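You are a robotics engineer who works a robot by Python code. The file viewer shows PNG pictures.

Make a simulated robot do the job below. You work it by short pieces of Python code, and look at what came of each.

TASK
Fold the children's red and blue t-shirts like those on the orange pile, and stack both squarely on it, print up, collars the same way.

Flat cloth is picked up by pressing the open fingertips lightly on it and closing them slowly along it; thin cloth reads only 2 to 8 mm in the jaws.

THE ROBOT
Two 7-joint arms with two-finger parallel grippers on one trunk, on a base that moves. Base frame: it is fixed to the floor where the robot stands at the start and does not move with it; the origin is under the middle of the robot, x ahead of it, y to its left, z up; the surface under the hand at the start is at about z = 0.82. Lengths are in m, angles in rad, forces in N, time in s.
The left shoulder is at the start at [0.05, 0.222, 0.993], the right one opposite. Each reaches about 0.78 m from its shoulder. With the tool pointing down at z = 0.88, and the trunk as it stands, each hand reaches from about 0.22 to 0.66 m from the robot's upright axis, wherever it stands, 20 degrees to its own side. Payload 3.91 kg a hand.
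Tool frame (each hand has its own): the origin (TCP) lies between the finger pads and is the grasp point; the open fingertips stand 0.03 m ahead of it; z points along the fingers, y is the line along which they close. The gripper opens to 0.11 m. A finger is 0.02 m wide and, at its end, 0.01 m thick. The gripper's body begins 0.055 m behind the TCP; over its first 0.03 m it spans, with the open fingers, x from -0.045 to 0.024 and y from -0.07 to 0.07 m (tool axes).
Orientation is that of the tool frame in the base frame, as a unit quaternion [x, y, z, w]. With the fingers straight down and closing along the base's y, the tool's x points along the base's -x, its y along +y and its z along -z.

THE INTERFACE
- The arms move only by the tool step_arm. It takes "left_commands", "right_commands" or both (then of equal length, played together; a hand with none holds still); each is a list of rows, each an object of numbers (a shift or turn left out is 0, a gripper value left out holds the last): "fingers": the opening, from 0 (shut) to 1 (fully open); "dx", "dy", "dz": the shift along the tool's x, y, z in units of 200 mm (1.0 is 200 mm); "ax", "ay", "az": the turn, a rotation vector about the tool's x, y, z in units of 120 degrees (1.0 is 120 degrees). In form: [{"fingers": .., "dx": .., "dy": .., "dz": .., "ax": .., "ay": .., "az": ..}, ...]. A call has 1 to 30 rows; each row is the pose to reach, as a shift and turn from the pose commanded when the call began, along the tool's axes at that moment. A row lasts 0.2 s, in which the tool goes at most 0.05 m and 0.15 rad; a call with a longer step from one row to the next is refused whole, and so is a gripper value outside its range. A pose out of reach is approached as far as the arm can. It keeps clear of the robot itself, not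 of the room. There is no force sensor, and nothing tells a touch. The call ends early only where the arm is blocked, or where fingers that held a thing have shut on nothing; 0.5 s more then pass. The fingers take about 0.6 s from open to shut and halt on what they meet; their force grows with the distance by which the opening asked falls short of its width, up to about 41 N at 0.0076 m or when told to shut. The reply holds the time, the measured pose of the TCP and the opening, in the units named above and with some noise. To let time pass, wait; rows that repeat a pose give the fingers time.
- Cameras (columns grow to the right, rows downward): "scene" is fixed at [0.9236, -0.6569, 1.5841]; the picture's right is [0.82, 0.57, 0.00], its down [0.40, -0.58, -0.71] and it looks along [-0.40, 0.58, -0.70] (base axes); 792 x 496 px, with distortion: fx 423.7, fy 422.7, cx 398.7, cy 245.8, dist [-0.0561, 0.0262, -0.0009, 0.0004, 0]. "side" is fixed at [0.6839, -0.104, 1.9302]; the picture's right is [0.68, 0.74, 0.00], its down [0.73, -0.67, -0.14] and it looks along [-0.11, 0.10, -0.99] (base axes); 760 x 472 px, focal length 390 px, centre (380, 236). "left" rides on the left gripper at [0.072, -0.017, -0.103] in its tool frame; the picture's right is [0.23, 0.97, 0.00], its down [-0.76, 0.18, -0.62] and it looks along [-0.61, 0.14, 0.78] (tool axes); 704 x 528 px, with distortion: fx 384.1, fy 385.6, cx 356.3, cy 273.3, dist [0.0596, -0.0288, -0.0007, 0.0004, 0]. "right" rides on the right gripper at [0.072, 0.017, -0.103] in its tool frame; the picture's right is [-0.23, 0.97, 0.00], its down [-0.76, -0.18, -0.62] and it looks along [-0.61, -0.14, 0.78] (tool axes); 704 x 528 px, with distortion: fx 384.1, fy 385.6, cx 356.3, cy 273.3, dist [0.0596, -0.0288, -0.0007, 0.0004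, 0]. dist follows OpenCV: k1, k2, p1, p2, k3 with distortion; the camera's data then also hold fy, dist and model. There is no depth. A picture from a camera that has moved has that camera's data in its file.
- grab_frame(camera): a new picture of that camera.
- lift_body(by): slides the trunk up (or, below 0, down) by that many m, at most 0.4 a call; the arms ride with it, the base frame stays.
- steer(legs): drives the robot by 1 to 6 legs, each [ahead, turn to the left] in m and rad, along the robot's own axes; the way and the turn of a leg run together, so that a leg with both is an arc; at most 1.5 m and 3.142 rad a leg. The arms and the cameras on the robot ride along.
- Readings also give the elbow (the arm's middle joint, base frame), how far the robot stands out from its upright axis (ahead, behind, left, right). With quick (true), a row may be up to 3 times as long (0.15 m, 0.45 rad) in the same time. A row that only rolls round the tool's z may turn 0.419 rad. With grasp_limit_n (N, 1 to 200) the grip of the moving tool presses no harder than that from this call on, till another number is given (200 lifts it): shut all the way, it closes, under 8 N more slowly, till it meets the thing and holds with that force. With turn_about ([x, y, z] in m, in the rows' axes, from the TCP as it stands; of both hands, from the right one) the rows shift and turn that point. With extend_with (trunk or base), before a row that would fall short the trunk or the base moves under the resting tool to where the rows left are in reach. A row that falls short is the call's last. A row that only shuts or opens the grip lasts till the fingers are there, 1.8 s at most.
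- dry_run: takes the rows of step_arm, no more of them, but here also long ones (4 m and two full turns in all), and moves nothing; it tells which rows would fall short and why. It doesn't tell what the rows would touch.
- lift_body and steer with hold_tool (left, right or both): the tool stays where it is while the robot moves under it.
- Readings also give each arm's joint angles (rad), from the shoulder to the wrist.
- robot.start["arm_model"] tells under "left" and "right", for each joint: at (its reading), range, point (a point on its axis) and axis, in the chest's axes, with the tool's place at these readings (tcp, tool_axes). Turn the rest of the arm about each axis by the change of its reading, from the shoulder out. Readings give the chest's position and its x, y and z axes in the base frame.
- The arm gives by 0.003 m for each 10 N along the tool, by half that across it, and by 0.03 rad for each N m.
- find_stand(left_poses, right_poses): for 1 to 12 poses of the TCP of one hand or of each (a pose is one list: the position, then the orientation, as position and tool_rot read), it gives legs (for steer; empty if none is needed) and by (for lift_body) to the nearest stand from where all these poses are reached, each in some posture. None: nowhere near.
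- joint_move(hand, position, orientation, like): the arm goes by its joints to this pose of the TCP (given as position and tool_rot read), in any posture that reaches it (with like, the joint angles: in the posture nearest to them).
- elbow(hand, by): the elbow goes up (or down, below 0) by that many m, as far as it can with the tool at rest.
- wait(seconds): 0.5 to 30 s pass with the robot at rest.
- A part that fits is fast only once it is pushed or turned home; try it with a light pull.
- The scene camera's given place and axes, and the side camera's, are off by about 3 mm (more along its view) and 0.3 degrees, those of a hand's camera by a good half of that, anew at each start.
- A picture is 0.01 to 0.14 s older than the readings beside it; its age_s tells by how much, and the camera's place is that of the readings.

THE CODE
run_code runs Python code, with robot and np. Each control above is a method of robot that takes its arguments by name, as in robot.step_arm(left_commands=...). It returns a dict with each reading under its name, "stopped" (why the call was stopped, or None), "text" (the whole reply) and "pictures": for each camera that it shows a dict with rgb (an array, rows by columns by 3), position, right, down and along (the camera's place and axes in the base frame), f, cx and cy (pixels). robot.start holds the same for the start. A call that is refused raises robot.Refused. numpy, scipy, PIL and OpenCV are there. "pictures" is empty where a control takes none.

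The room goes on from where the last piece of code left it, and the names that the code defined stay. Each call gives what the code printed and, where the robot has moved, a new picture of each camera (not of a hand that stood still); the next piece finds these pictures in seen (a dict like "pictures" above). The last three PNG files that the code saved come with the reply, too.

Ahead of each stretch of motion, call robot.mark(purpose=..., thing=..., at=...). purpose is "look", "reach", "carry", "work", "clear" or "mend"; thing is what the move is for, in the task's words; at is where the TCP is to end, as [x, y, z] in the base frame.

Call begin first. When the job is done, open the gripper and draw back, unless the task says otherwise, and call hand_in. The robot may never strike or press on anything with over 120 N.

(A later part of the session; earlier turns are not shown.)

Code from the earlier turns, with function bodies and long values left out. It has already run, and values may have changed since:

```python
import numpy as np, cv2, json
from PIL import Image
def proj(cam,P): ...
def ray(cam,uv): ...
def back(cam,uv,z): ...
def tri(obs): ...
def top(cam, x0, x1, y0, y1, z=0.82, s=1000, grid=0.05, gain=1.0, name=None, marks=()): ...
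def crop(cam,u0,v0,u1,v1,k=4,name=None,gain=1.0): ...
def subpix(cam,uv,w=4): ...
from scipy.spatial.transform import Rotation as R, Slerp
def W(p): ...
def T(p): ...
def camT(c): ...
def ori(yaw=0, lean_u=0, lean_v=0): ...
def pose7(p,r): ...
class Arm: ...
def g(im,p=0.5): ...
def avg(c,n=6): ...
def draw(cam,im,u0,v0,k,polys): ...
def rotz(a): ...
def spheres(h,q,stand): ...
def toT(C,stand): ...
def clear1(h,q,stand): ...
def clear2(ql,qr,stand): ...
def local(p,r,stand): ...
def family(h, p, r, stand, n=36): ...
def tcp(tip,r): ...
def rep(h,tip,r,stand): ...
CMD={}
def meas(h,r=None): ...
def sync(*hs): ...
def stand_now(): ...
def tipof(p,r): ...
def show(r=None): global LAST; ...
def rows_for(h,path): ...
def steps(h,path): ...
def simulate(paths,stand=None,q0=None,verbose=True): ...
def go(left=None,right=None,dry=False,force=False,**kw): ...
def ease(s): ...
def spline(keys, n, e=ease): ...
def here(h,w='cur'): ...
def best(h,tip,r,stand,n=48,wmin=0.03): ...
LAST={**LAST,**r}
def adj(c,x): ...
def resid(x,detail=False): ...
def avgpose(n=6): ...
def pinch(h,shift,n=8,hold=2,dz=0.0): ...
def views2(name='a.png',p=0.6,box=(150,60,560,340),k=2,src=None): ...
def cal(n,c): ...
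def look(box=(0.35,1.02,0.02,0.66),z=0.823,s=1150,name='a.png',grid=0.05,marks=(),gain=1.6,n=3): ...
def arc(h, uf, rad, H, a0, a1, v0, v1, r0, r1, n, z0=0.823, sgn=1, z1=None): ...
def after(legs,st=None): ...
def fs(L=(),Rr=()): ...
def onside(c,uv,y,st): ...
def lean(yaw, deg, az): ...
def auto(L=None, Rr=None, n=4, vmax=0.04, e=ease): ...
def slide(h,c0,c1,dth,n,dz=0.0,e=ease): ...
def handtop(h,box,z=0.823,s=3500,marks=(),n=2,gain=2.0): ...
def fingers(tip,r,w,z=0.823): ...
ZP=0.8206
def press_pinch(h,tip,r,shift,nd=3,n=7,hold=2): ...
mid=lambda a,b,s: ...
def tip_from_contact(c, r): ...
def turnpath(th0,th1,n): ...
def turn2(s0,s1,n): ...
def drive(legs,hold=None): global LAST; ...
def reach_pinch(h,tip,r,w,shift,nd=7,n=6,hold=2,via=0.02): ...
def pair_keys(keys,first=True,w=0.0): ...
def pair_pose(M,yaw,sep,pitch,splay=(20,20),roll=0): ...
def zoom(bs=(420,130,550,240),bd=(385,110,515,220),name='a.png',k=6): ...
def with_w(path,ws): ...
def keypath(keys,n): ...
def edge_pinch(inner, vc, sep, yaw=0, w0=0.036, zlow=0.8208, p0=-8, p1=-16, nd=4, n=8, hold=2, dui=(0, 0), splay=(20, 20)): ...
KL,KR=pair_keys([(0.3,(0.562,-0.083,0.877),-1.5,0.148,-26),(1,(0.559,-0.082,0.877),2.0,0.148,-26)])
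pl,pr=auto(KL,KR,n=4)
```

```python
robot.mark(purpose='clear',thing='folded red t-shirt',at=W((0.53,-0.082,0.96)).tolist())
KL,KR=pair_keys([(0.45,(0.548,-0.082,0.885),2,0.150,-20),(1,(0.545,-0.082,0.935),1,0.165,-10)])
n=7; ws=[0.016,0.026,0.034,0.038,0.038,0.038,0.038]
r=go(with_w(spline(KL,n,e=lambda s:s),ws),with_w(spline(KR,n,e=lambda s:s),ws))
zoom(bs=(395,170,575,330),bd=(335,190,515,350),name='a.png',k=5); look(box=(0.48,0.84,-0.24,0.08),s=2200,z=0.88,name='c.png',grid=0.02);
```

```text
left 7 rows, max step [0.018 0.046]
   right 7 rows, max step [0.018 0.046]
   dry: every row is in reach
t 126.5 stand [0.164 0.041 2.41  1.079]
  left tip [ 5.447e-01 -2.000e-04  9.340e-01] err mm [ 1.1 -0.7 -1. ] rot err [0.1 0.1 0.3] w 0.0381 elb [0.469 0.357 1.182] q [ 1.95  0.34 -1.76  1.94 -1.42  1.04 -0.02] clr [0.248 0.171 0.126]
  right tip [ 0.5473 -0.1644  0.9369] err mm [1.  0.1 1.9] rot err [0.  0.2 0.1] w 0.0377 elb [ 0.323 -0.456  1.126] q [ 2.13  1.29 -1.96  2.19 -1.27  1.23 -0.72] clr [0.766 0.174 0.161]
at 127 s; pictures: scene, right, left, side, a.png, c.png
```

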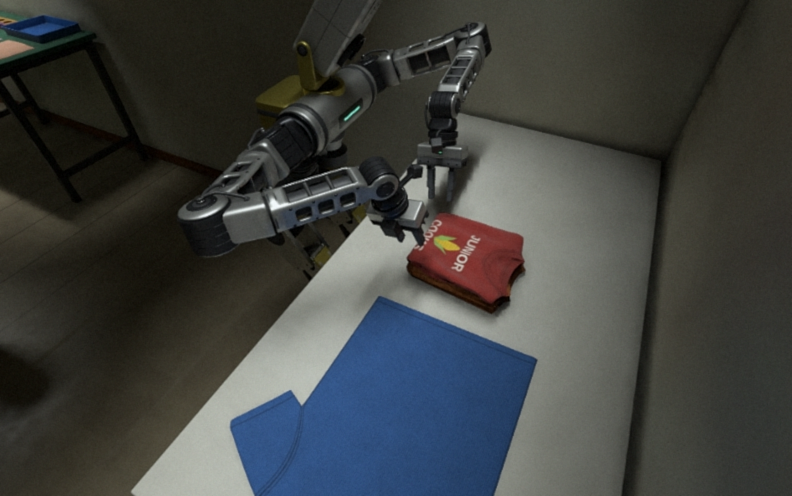

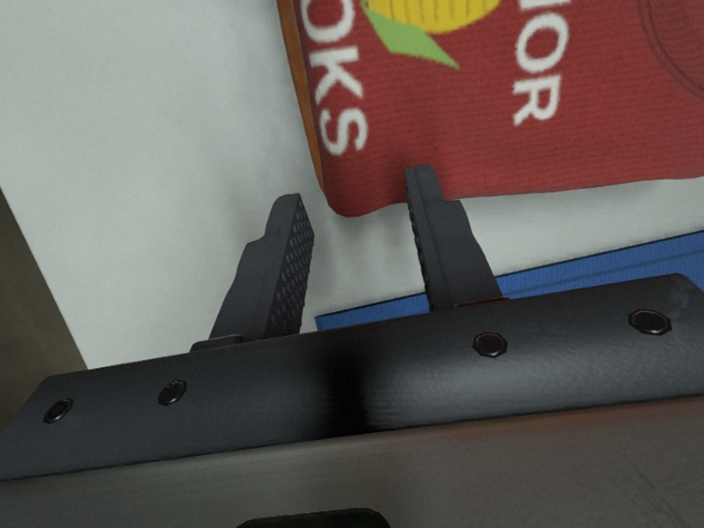

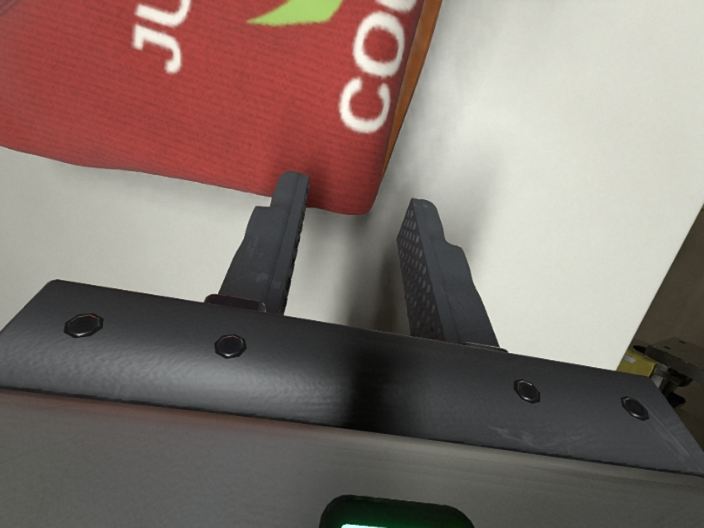

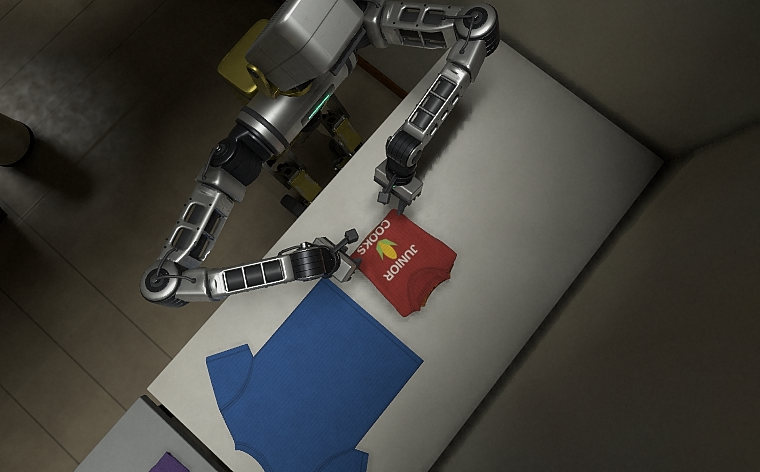

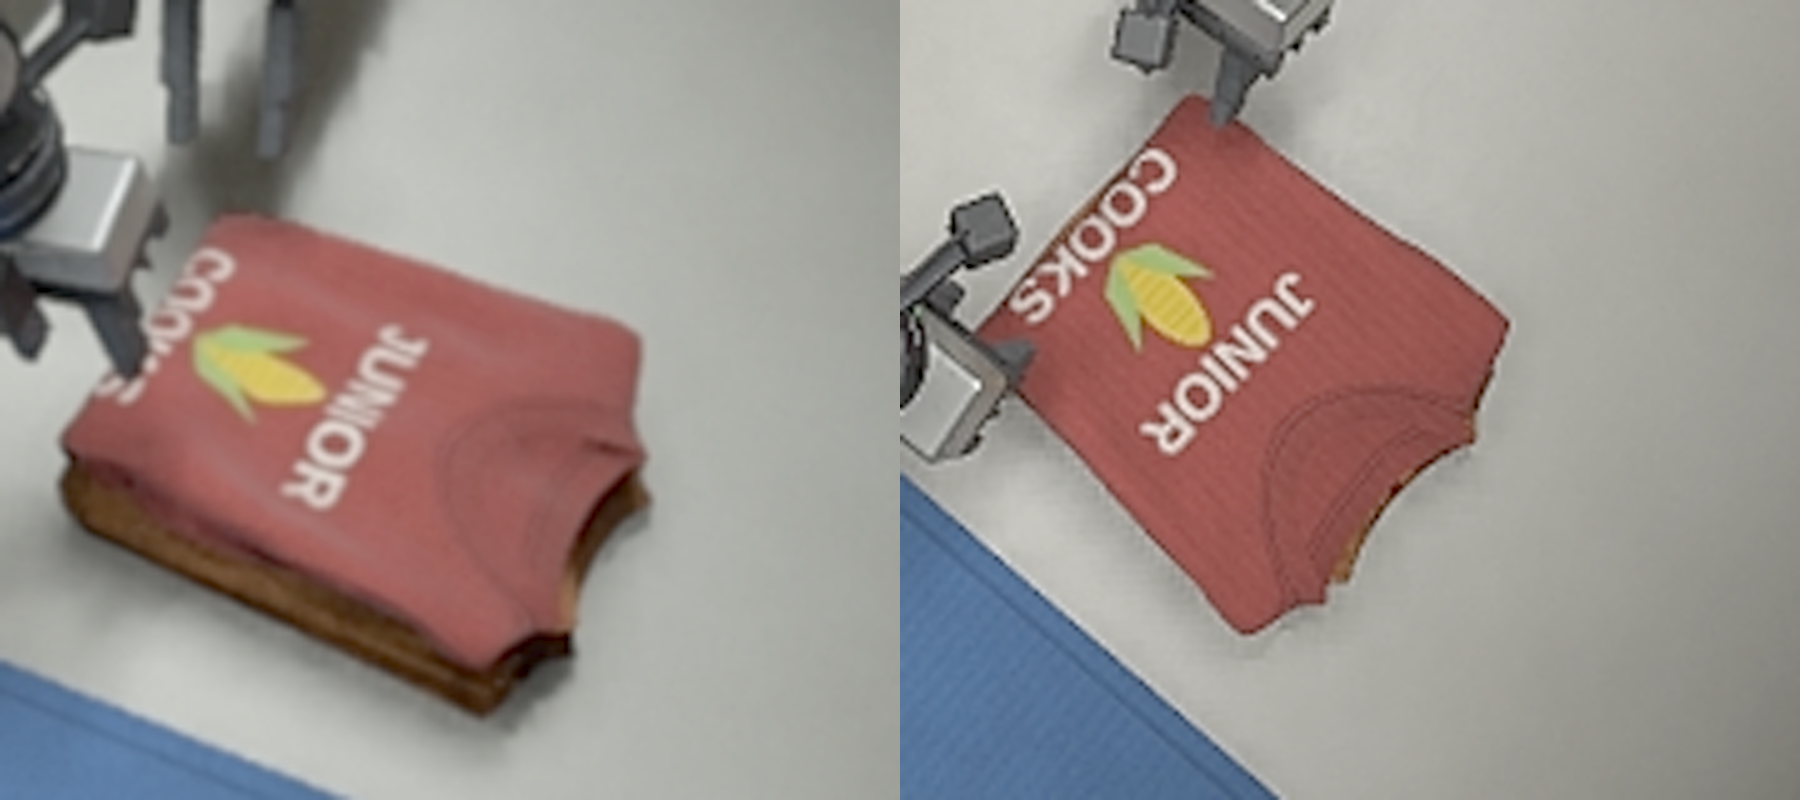

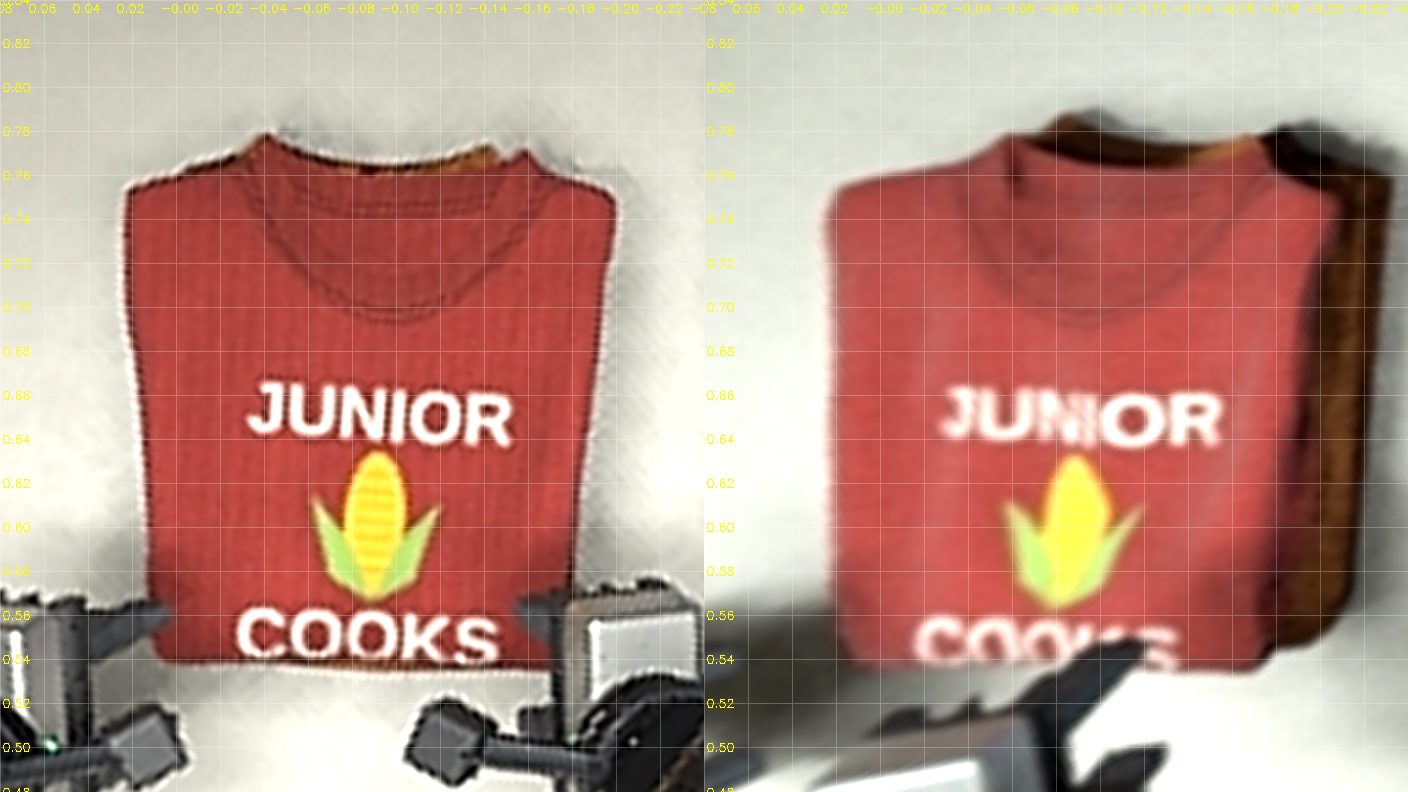

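```python
look(box=(0.33,1.07,-0.85,0.15),z=0.823,s=900,name='a.png')
a=avg('scene',4); b=avg('side',4)
Image.fromarray(np.hstack([a['rgb'][:472],b['rgb']])).save('b.png')
```

```text
at 127 s; pictures: a.png, b.png
```

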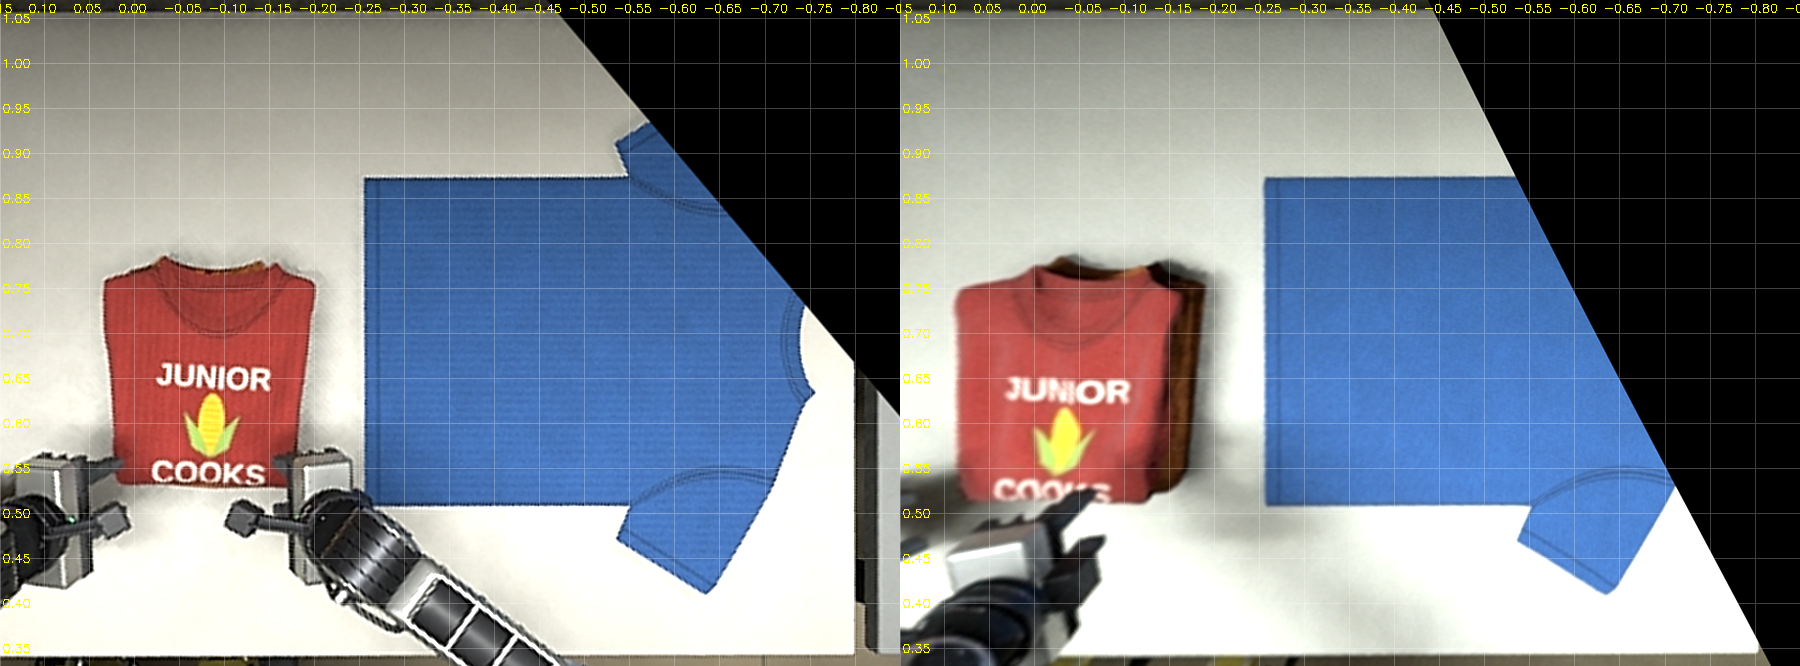

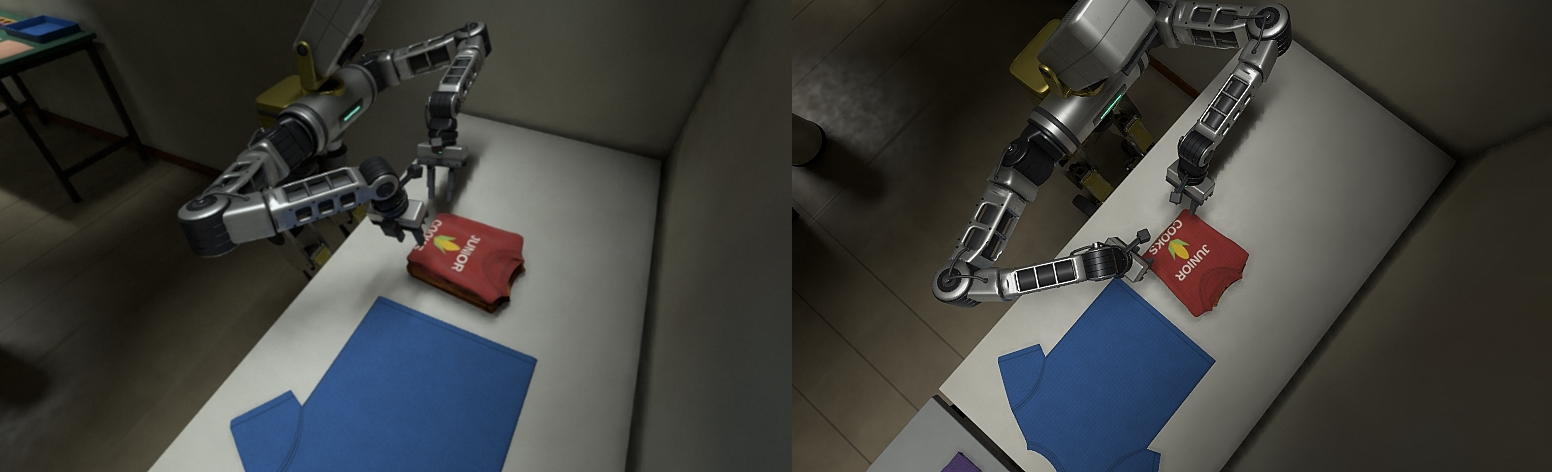

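```python
import types
out=[]
for k,v in list(globals().items()):
    if k.startswith('__') or isinstance(v,(types.ModuleType,type)): continue
    if isinstance(v,types.FunctionType): out.append(k+'()'); continue
    if isinstance(v,(int,float,np.floating)): out.append(f'{k}={v:.4g}')
    elif isinstance(v,(tuple,np.ndarray)) and np.size(v if isinstance(v,np.ndarray) else [0]*len(v))<=4:
        try: out.append(f'{k}={np.round(np.array(v,float),3).tolist()}')
        except Exception: out.append(k+':tuple')
    else: out.append(f'{k}:{type(v).__name__}')
print(', '.join(out))
print({k:v for k,v in LAST.items() if k not in('pictures','text')})
import linecache
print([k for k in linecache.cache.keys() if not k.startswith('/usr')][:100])
```

```text
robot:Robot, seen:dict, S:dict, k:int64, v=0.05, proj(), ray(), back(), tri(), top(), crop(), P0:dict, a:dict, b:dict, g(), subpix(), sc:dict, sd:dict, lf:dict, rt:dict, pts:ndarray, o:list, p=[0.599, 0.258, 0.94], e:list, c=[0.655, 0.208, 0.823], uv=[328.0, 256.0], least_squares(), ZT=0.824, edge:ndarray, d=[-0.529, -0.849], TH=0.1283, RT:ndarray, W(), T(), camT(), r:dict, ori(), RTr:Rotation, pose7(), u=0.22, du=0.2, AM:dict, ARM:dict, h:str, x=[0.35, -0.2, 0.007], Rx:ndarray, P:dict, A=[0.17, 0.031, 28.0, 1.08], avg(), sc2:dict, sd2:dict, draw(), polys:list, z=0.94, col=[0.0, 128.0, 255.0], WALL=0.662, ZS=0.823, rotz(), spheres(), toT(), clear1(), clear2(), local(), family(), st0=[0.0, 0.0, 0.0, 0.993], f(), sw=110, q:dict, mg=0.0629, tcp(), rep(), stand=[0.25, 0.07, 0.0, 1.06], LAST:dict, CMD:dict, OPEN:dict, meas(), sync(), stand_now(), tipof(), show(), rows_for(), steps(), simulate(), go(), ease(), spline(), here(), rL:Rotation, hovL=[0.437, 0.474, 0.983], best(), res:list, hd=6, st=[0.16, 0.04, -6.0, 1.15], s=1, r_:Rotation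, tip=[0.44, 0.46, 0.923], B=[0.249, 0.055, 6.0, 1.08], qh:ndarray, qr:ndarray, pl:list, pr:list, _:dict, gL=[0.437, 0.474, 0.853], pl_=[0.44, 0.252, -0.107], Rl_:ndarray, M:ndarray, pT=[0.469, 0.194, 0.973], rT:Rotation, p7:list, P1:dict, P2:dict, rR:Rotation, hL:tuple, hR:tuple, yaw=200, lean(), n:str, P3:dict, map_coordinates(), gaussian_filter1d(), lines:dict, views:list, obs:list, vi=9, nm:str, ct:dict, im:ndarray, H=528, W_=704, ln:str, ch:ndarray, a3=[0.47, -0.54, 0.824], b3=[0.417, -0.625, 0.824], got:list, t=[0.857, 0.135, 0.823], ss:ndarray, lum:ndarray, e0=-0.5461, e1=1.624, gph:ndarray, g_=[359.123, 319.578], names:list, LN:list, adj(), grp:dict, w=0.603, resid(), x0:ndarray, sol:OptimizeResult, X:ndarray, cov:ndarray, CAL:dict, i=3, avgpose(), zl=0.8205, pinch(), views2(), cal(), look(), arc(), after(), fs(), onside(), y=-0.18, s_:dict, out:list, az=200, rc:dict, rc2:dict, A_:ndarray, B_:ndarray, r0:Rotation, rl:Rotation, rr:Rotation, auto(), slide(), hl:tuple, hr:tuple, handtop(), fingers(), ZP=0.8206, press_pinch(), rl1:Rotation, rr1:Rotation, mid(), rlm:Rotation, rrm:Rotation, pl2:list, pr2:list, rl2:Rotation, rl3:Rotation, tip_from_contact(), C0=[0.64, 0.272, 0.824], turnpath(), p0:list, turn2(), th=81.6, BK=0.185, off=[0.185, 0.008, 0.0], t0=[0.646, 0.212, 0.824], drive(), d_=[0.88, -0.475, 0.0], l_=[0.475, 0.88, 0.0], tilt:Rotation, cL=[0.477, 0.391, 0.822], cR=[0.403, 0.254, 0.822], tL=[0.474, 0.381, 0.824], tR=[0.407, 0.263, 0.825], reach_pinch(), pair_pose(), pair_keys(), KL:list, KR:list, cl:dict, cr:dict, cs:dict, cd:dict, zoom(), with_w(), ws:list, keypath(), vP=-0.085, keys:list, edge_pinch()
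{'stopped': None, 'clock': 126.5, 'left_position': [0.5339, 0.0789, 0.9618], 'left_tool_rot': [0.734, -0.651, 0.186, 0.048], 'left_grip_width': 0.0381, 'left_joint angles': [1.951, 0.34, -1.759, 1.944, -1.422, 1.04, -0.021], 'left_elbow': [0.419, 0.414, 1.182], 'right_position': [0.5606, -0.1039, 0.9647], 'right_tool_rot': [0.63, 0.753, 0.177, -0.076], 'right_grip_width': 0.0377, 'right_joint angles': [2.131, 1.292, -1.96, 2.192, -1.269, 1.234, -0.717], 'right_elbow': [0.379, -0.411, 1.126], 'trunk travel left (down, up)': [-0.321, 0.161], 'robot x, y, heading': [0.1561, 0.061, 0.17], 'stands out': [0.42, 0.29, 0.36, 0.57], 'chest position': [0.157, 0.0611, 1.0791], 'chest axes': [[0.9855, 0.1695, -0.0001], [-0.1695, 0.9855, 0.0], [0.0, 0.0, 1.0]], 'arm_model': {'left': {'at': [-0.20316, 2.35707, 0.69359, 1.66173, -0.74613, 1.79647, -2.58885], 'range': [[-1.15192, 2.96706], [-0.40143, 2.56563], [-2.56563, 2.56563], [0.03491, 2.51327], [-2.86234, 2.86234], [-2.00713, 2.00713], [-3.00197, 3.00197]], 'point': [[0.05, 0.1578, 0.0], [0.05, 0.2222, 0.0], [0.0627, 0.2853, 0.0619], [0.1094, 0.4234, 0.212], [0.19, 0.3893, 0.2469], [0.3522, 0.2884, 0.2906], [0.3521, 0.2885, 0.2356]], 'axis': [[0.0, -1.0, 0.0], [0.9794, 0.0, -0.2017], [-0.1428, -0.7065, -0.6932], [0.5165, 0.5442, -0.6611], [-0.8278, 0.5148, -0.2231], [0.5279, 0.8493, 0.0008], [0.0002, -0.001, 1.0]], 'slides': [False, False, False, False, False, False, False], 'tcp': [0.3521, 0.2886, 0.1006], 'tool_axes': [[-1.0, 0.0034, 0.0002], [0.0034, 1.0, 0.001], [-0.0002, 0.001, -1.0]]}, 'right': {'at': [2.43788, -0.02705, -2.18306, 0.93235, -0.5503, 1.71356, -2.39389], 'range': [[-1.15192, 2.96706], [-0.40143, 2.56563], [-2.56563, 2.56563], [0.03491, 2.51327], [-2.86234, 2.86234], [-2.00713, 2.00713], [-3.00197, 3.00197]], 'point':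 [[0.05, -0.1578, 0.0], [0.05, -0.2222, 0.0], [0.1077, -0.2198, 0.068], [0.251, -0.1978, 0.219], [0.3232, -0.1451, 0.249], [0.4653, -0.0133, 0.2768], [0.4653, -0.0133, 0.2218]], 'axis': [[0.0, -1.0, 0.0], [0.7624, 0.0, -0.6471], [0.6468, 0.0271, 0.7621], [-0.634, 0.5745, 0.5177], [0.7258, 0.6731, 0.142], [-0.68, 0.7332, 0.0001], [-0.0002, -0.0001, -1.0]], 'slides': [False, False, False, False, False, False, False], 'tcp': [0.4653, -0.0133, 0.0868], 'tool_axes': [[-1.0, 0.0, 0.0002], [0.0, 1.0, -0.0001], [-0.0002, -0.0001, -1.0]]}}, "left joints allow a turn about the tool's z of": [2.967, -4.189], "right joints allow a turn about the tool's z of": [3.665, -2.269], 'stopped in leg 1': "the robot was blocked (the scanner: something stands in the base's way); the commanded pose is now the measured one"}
at 127 s; pictures: none, as the robot has not moved
```

```python
Ry=lambda d:R.from_euler('y',d,degrees=True)
Rz=lambda d:R.from_euler('z',d,degrees=True)
def ev(poses,stand):
    return [round(float(best(h,t,r,stand,n=36)[0]),2) for h,t,r in poses]
near=[('left',(0.53,-0.268,0.823),ori(90,0,-3)),('left',(0.465,-0.268,0.835),ori(90,0,-3)),('left',(0.56,-0.268,0.835),ori(90,32,-3)),
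      ('right',(0.44,-0.63,0.825),lean(-122,20,58)),('right',(0.385,-0.634,0.835),lean(-122,26,58)),('right',(0.515,-0.634,0.94),lean(-95,20,85)),('right',(0.64,-0.634,0.842),Ry(22)*lean(-70,22,110)),('right',(0.665,-0.63,0.845),Ry(8)*lean(-72,22,108))]
for u in (0.07,0.09,0.11):
    for v in (-0.31,-0.35,-0.39):
        for z in (1.08,1.15):
            print('near',(u,v,z),ev(near,(u,v,0,z)))
far=[('left',(0.785,-0.268,0.823),ori(90,0,-3)),('left',(0.68,-0.268,0.835),ori(90,-32,-3)),
     ('right',(0.868,-0.63,0.826),lean(-58,30,122)),('right',(0.735,-0.634,0.94),lean(-85,25,95)),('right',(0.61,-0.634,0.843),Ry(-22)*lean(-110,22,70)),('right',(0.585,-0.63,0.845),Ry(-8)*lean(-108,22,72))]
for v in (-0.31,-0.35,-0.39):
    for z in (1.08,1.15):
        print('far',(v,z),ev(far,(0.235,v,0,z)))
```

```text
near (0.07, -0.31, 1.08) [0.5, 0.5, -1.0, 0.39, 0.33, 0.33, 0.33, 0.47]
near (0.07, -0.31, 1.15) [0.5, 0.5, -1.0, 0.44, 0.39, 0.44, 0.39, 0.5]
near (0.07, -0.35, 1.08) [0.5, 0.5, 0.16, 0.44, 0.37, 0.31, 0.32, 0.45]
near (0.07, -0.35, 1.15) [0.5, 0.5, -1.0, 0.46, 0.41, 0.42, 0.39, 0.5]
near (0.07, -0.39, 1.08) [0.5, 0.5, 0.2, 0.45, 0.37, 0.38, 0.29, 0.45]
near (0.07, -0.39, 1.15) [0.5, 0.5, 0.24, 0.48, 0.44, 0.4, 0.33, 0.5]
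near (0.09, -0.31, 1.08) [0.5, 0.5, 0.22, 0.35, 0.29, 0.33, 0.36, 0.47]
near (0.09, -0.31, 1.15) [0.5, 0.5, 0.21, 0.41, 0.35, 0.42, 0.44, 0.5]
near (0.09, -0.35, 1.08) [0.5, 0.5, 0.27, 0.42, 0.31, 0.31, 0.34, 0.45]
near (0.09, -0.35, 1.15) [0.5, 0.5, 0.29, 0.43, 0.38, 0.42, 0.44, 0.5]
near (0.09, -0.39, 1.08) [0.5, 0.49, 0.29, 0.46, 0.33, 0.37, 0.32, 0.44]
near (0.09, -0.39, 1.15) [0.5, 0.5, 0.32, 0.46, 0.4, 0.4, 0.42, 0.5]
near (0.11, -0.31, 1.08) [0.5, 0.5, 0.31, 0.31, 0.23, 0.33, 0.38, 0.47]
near (0.11, -0.31, 1.15) [0.5, 0.5, 0.33, 0.38, 0.31, 0.38, 0.42, 0.5]
near (0.11, -0.35, 1.08) [0.5, 0.48, 0.3, 0.39, 0.23, 0.31, 0.37, 0.45]
near (0.11, -0.35, 1.15) [0.5, 0.5, 0.38, 0.41, 0.31, 0.42, 0.42, 0.5]
near (0.11, -0.39, 1.08) [0.5, 0.41, 0.31, 0.42, 0.25, 0.35, 0.35, 0.43]
near (0.11, -0.39, 1.15) [0.5, 0.46, 0.39, 0.43, 0.33, 0.41, 0.43, 0.5]
far (-0.31, 1.08) [0.5, 0.4, 0.47, 0.32, 0.22, 0.3]
far (-0.31, 1.15) [0.48, 0.4, 0.47, 0.42, 0.29, 0.36]
far (-0.35, 1.08) [0.5, 0.4, 0.47, 0.37, 0.22, 0.3]
far (-0.35, 1.15) [0.5, 0.4, 0.47, 0.39, 0.29, 0.36]
far (-0.39, 1.08) [0.5, 0.33, 0.47, 0.39, 0.24, 0.33]
far (-0.39, 1.15) [0.5, 0.4, 0.47, 0.4, 0.31, 0.38]
at 127 s; pictures: none, as the robot has not moved
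```

```python
def pp(M,yaw,sep,pitch,splay=(20,20)):
    P=pair_pose(M,yaw,sep,pitch,splay); return [(h,*P[h]) for h in('left','right')]
for v in (-0.30,-0.33,-0.36):
    vs=-0.335
    turn=[('left',(0.62,-0.345,0.822),ori(150,0,0)),('right',(0.62,-0.635,0.826),ori(-60,0,0)),('left',(0.745,vs,0.822),ori(60,0,0)),('right',(0.455,vs,0.826),ori(-150,5,0))]
    for z in (1.08,1.15):
        print('v,z',v,z,'turn',ev(turn,(0.235,v,0,z)),'hem',ev(pp((0.82,vs,0.825),0,0.155,5)+pp((0.80,vs,0.92),0,0.155,-5)+pp((0.72,vs,1.0),0,0.155,-12),(0.235,v,0,z)))
        for u in (0.02,0.05,0.08):
            print('    lay u',u,ev(pp((0.44,vs,0.843),0,0.155,-25)+pp((0.39,vs,0.846),0,0.155,-10),(u,v,0,z)))
for st in [(0.17,-0.32,0,1.15),(0.17,-0.32,10,1.15),(0.17,-0.31,18,1.15),(0.2,-0.31,10,1.15),(0.17,-0.31,18,1.22),(0.2,-0.31,10,1.22)]:
    print(st,'pinch',ev(pp((0.65,vs,0.827),0,0.145,16),st),'up',ev(pp((0.66,vs,1.12),0,0.148,-10),st),'over',ev(pp((0.737,-0.085,1.12),0,0.148,-18),st),'mid',ev(pp((0.643,-0.085,1.025),0,0.148,-26),st),'end',ev(pp((0.56,-0.085,0.90),0,0.148,-26),st))
```

```text
v,z -0.3 1.08 turn [0.5, 0.21, 0.4, 0.18] hem [0.5, 0.5, 0.5, 0.5, 0.5, 0.5]
    lay u 0.02 [0.33, 0.26, 0.32, 0.26]
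    lay u 0.05 [0.22, 0.15, 0.22, 0.15]
    lay u 0.08 [0.12, 0.04, 0.11, 0.04]
v,z -0.3 1.15 turn [0.5, 0.32, 0.37, 0.25] hem [0.48, 0.5, 0.5, 0.5, 0.5, 0.5]
    lay u 0.02 [0.41, 0.34, 0.38, 0.32]
    lay u 0.05 [0.3, 0.24, 0.28, 0.21]
    lay u 0.08 [0.2, 0.13, 0.18, 0.11]
v,z -0.33 1.08 turn [0.5, 0.27, 0.5, 0.27] hem [0.5, 0.5, 0.5, 0.5, 0.5, 0.5]
    lay u 0.02 [0.29, 0.28, 0.29, 0.28]
    lay u 0.05 [0.18, 0.17, 0.18, 0.17]
    lay u 0.08 [0.08, 0.07, 0.07, 0.06]
v,z -0.33 1.15 turn [0.5, 0.34, 0.48, 0.33] hem [0.5, 0.5, 0.5, 0.5, 0.5, 0.5]
    lay u 0.02 [0.37, 0.36, 0.35, 0.34]
    lay u 0.05 [0.27, 0.26, 0.24, 0.23]
    lay u 0.08 [0.17, 0.16, 0.14, 0.13]
v,z -0.36 1.08 turn [0.5, 0.33, 0.5, 0.36] hem [0.5, 0.5, 0.5, 0.5, 0.5, 0.5]
    lay u 0.02 [0.27, 0.32, 0.27, 0.31]
    lay u 0.05 [0.16, 0.21, 0.15, 0.2]
    lay u 0.08 [0.05, 0.1, 0.04, 0.1]
v,z -0.36 1.15 turn [0.5, 0.38, 0.5, 0.42] hem [0.5, 0.5, 0.5, 0.5, 0.5, 0.5]
    lay u 0.02 [0.35, 0.39, 0.33, 0.37]
    lay u 0.05 [0.24, 0.29, 0.22, 0.26]
    lay u 0.08 [0.14, 0.19, 0.11, 0.16]
(0.17, -0.32, 0, 1.15) pinch [0.45, 0.45] up [0.5, 0.5] over [0.5, 0.12] mid [0.33, 0.39] end [0.32, 0.39]
(0.17, -0.32, 10, 1.15) pinch [0.45, 0.45] up [0.5, 0.5] over [0.5, 0.46] mid [0.49, 0.5] end [0.45, 0.5]
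(0.17, -0.31, 18, 1.15) pinch [0.12, 0.45] up [0.46, 0.38] over [0.5, 0.5] mid [0.5, 0.5] end [0.5, 0.44]
(0.2, -0.31, 10, 1.15) pinch [0.45, 0.45] up [0.5, 0.5] over [0.5, 0.5] mid [0.48, 0.5] end [0.32, 0.49]
(0.17, -0.31, 18, 1.22) pinch [-1.0, 0.45] up [0.5, 0.32] over [0.5, 0.5] mid [0.5, 0.5] end [0.5, 0.47]
(0.2, -0.31, 10, 1.22) pinch [0.45, 0.45] up [0.5, 0.44] over [0.5, 0.5] mid [0.5, 0.5] end [0.41, 0.45]
at 127 s; pictures: none, as the robot has not moved
```

```python
robot.mark(purpose='reach',thing='blue t-shirt, near hem corner and sleeve',at=W((0.44,-0.63,0.852)).tolist())
print(after([(-0.105,np.radians(-92.4)),(0.44,0),(0,np.radians(90))]))
z0=stand_now()[3]
r=robot.lift_body(by=0.07); LAST={**LAST,**r}
for h in('left','right'): CMD[h]=(meas(h)[0],CMD[h][1])
show(r)
r=drive([(-0.105,-92.4),(0.44,0),(0,90)])
look(box=(0.33,1.02,-0.82,0.05),z=0.823,s=1050,name='a.png');
```

```text
(np.float64(0.096), np.float64(-0.334), np.float64(0.0))
t 127.9 stand [0.164 0.04  2.41  1.149]
  left tip [ 0.5449 -0.      1.0034] err mm [0. 0. 0.] rot err [-0.   0.2  0.2] w 0.0381 elb [0.469 0.357 1.253] q [ 1.96  0.34 -1.76  1.95 -1.42  1.03 -0.02] clr [0.248 0.24  0.126]
  right tip [ 0.5474 -0.1643  1.0061] err mm [0. 0. 0.] rot err [0.  0.2 0.1] w 0.0377 elb [ 0.323 -0.456  1.197] q [ 2.15  1.29 -1.98  2.19 -1.27  1.23 -0.72] clr [0.766 0.243 0.161]
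t 138.2 stand [ 0.113 -0.333  3.015  1.149]
  left tip [ 0.4947 -0.3688  1.0041] err mm [0. 0. 0.] rot err [0.1 0.1 0.2] w 0.0381 elb [ 0.414 -0.013  1.253] q [ 1.96  0.34 -1.76  1.94 -1.42  1.04 -0.02] clr [0.618 0.241 0.126]
  right tip [ 0.4993 -0.5336  1.0068] err mm [0. 0. 0.] rot err [-0.3  0.5  0.1] w 0.0377 elb [ 0.278 -0.827  1.198] q [ 2.14  1.28 -1.98  2.19 -1.26  1.23 -0.72] clr [1.139 0.245 0.161]
at 138 s; pictures: scene, right, left, side, a.png
```

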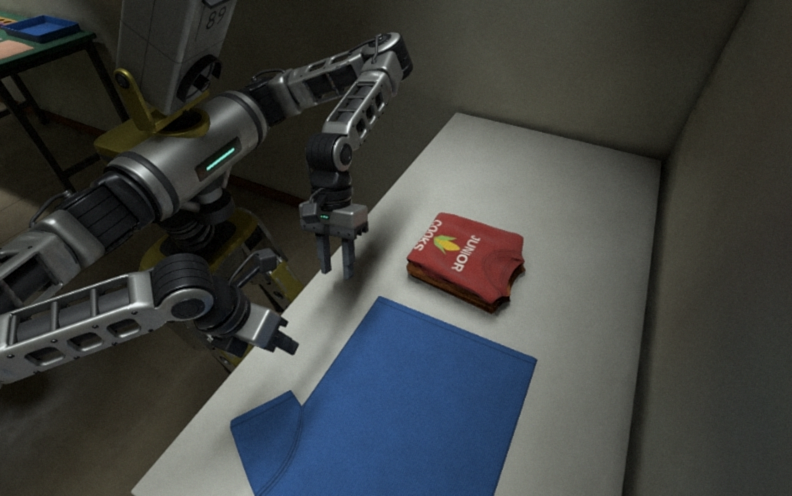

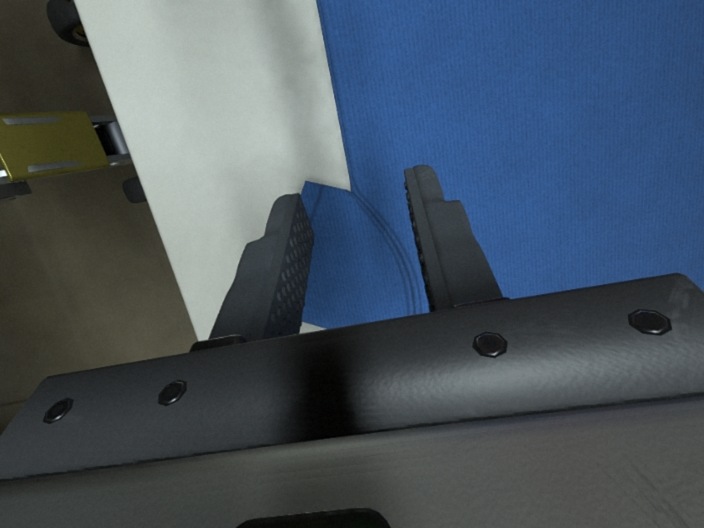

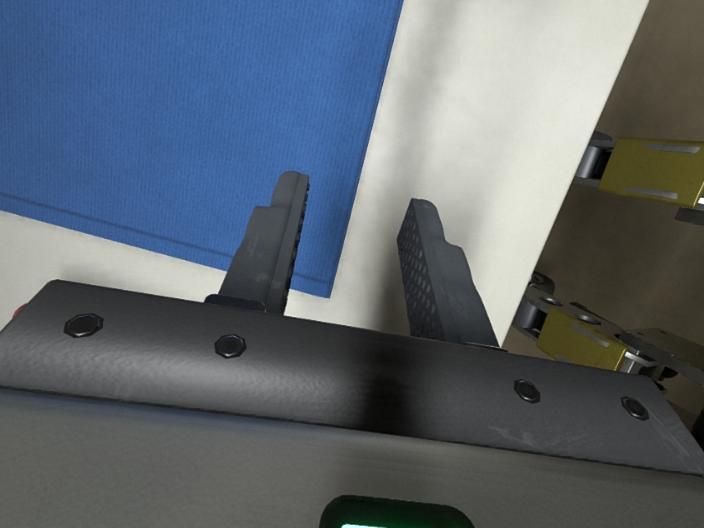

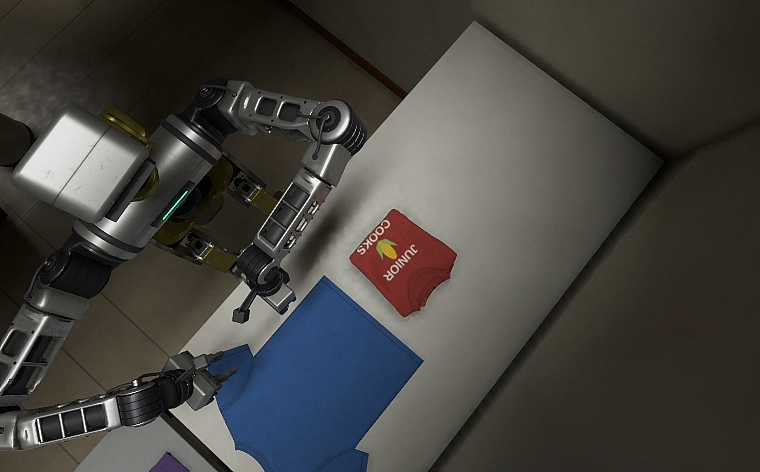

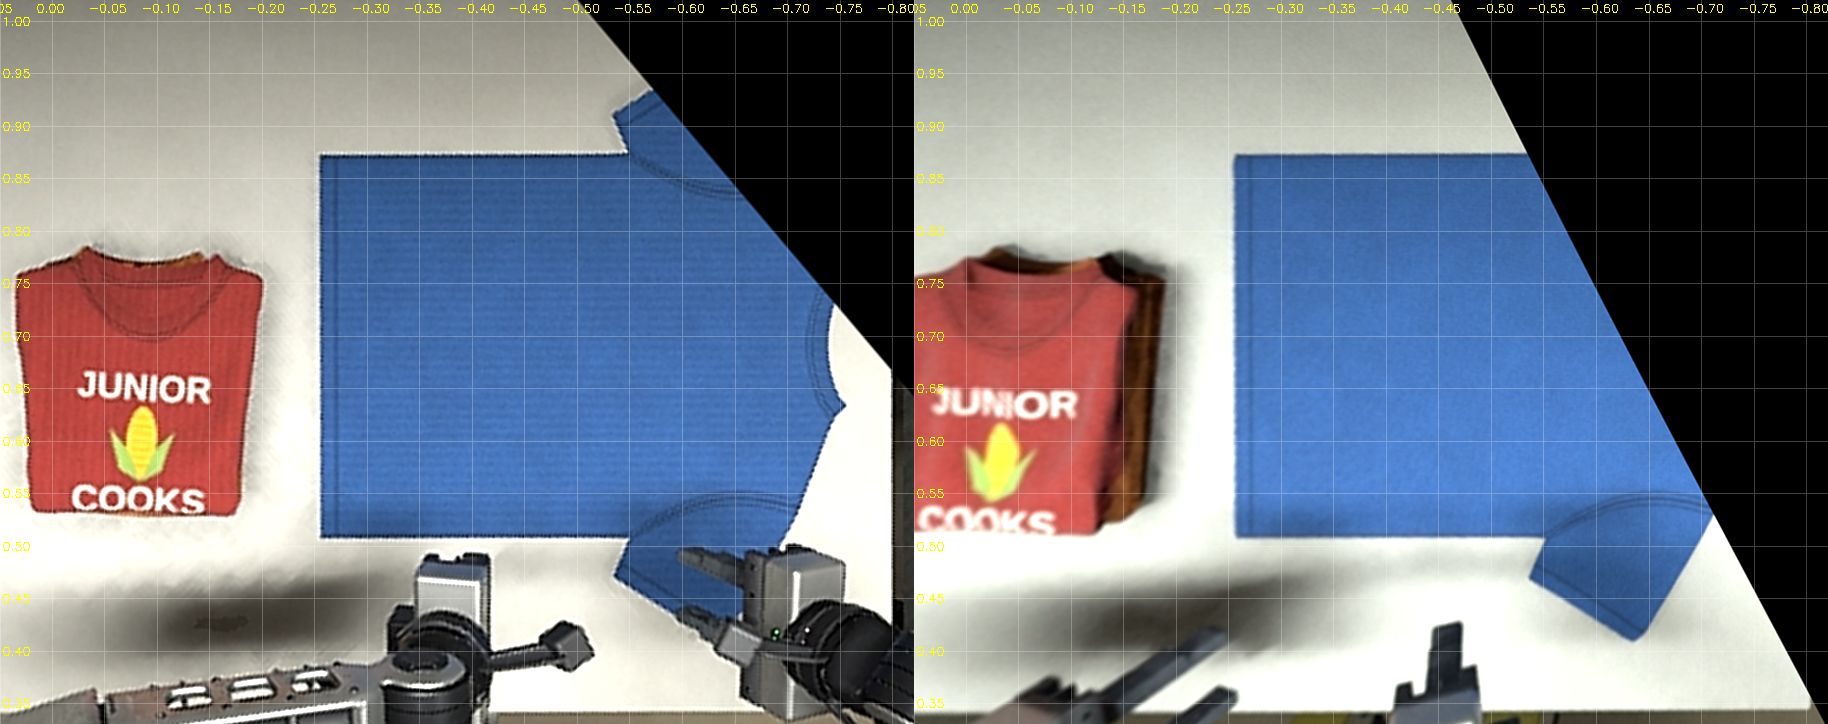

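```python
K=np.array([0.411,-0.632,0]); e1=np.array([-0.851,0.525,0]); e2=np.array([-0.525,-0.851,0])
tL=np.array([0.528,-0.268,ZP+0.0005]); rl=ori(90,0,-3)
tR=K-0.026*e1-0.016*e2+[0,0,ZP+0.0034]; rr=lean(-121.7,20,58.3)
Image.fromarray(np.hstack([handtop('left',(0.46,0.62,-0.38,-0.20),s=4000,marks=[(0.509,-0.2555)]+fingers(tL,rl,0.026),gain=1.3),handtop('right',(0.39,0.55,-0.68,-0.48),s=4000,marks=[(0.411,-0.632),(0.472,-0.533),(0.509,-0.548)]+fingers(tR,rr,0.032),gain=1.3)])).save('a.png')
pl,pr=auto([here('left'),(0.75,tL+[0,0,0.025],rl,0.026),(1,tL,rl,0.026)],[here('right'),(0.75,tR+[0,0,0.025],rr,0.032),(1,tR,rr,0.032)],n=10)
go(pl,pr,dry=True)
```

```text
left 11 rows, max step [0.03  0.066]
   right 11 rows, max step [0.029 0.144]
   dry: every row is in reach
   sim left {'-err': (-0.0, 10), 'margin': (0.489, 10, 3), 'wall': (0.604, 3), 'table': (0.075, 10), 'body': (0.121, 10)} [ 1.69  0.24 -2.08  1.65 -1.5   1.14 -0.26]
   sim right {'-err': (-0.0, 10), 'margin': (0.229, 3, 4), 'wall': (1.139, 0), 'table': (0.074, 10), 'body': (0.155, 10)} [ 1.8   1.   -2.29  2.09 -1.69  1.4   0.11]
   sim both {'arms': (0.072, 0)}
at 138 s; pictures: scene, side, a.png
```

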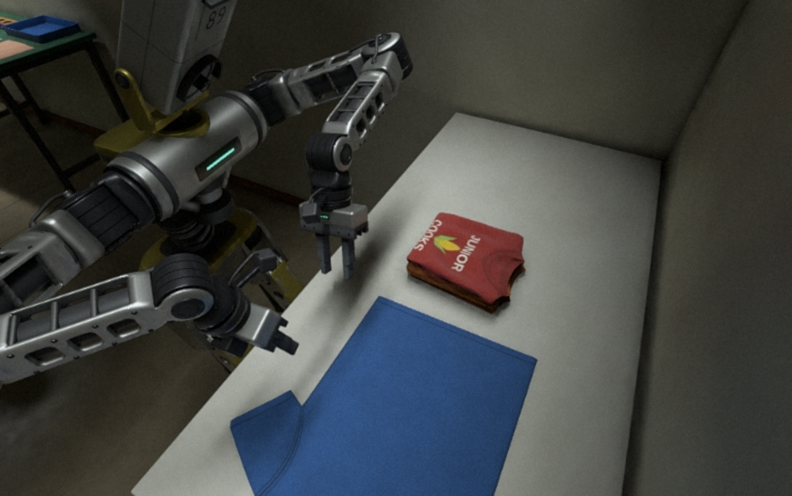

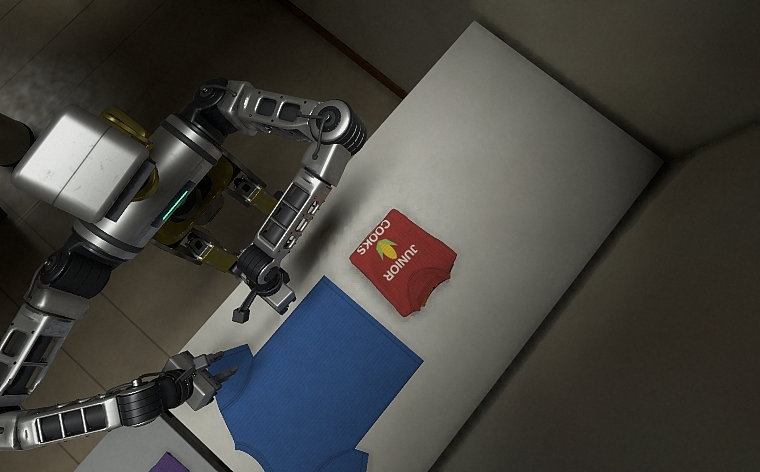

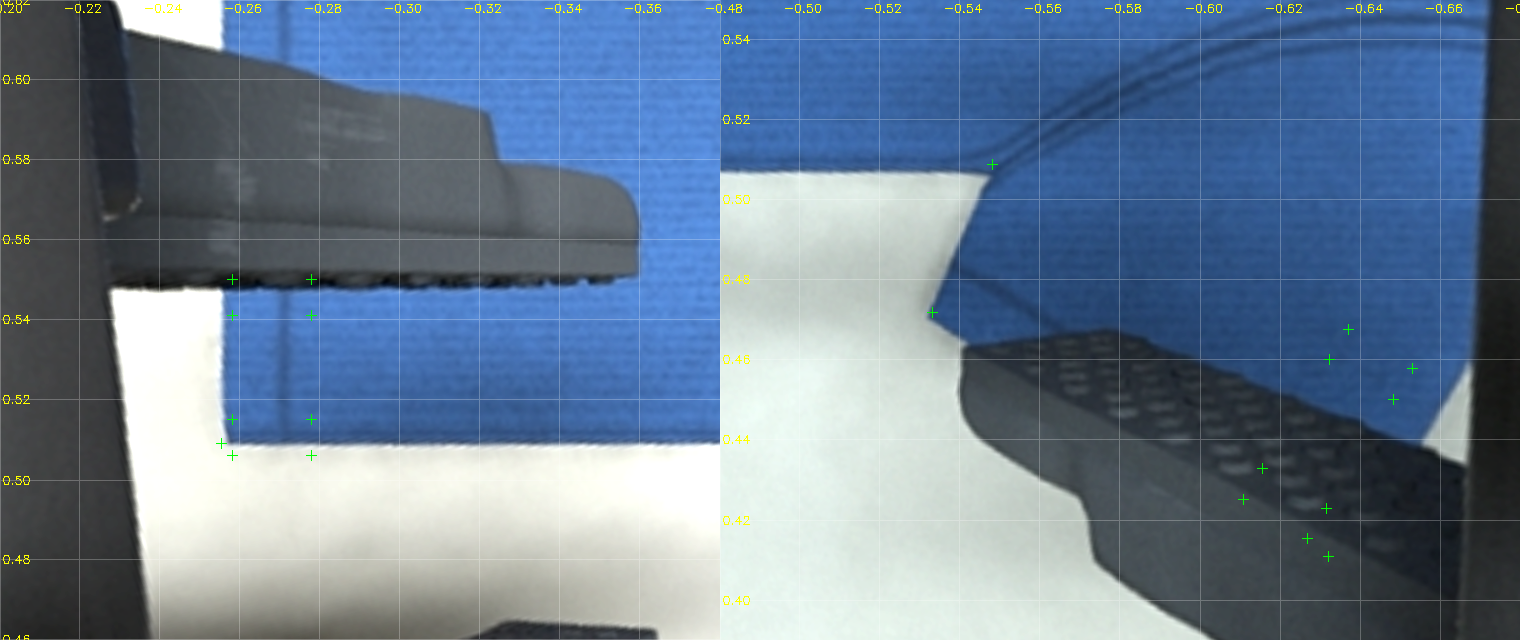

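```python
tL=np.array([0.528,-0.269,ZP+0.0005]); tR=tR+[-0.001,0.0005,0]
pl,pr=auto([here('left'),(0.75,tL+[0,0,0.025],rl,0.026),(1,tL,rl,0.026)],[here('right'),(0.75,tR+[0,0,0.025],rr,0.032),(1,tR,rr,0.032)],n=11)
r=go(pl,pr); views2(name='b.png');
```

```text
left 11 rows, max step [0.029 0.066]
   right 11 rows, max step [0.029 0.144]
   dry: every row is in reach
t 140.8 stand [ 0.113 -0.333  3.015  1.149]
  left tip [ 0.5278 -0.2684  0.8225] err mm [-0.2  0.6  1.4] rot err [0.  0.  0.2] w 0.0262 elb [ 0.44  -0.038  1.172] q [ 1.68  0.24 -2.07  1.64 -1.5   1.15 -0.26] clr [0.642 0.077 0.121]
  right tip [ 0.4388 -0.6326  0.8257] err mm [-1.6 -1.   1.6] rot err [-0.3  0.4  0.1] w 0.0318 elb [ 0.352 -0.792  1.159] q [ 1.7   1.04 -2.16  2.09 -1.73  1.48  0.09] clr [1.139 0.075 0.156]
at 141 s; pictures: scene, right, left, side, b.png
```

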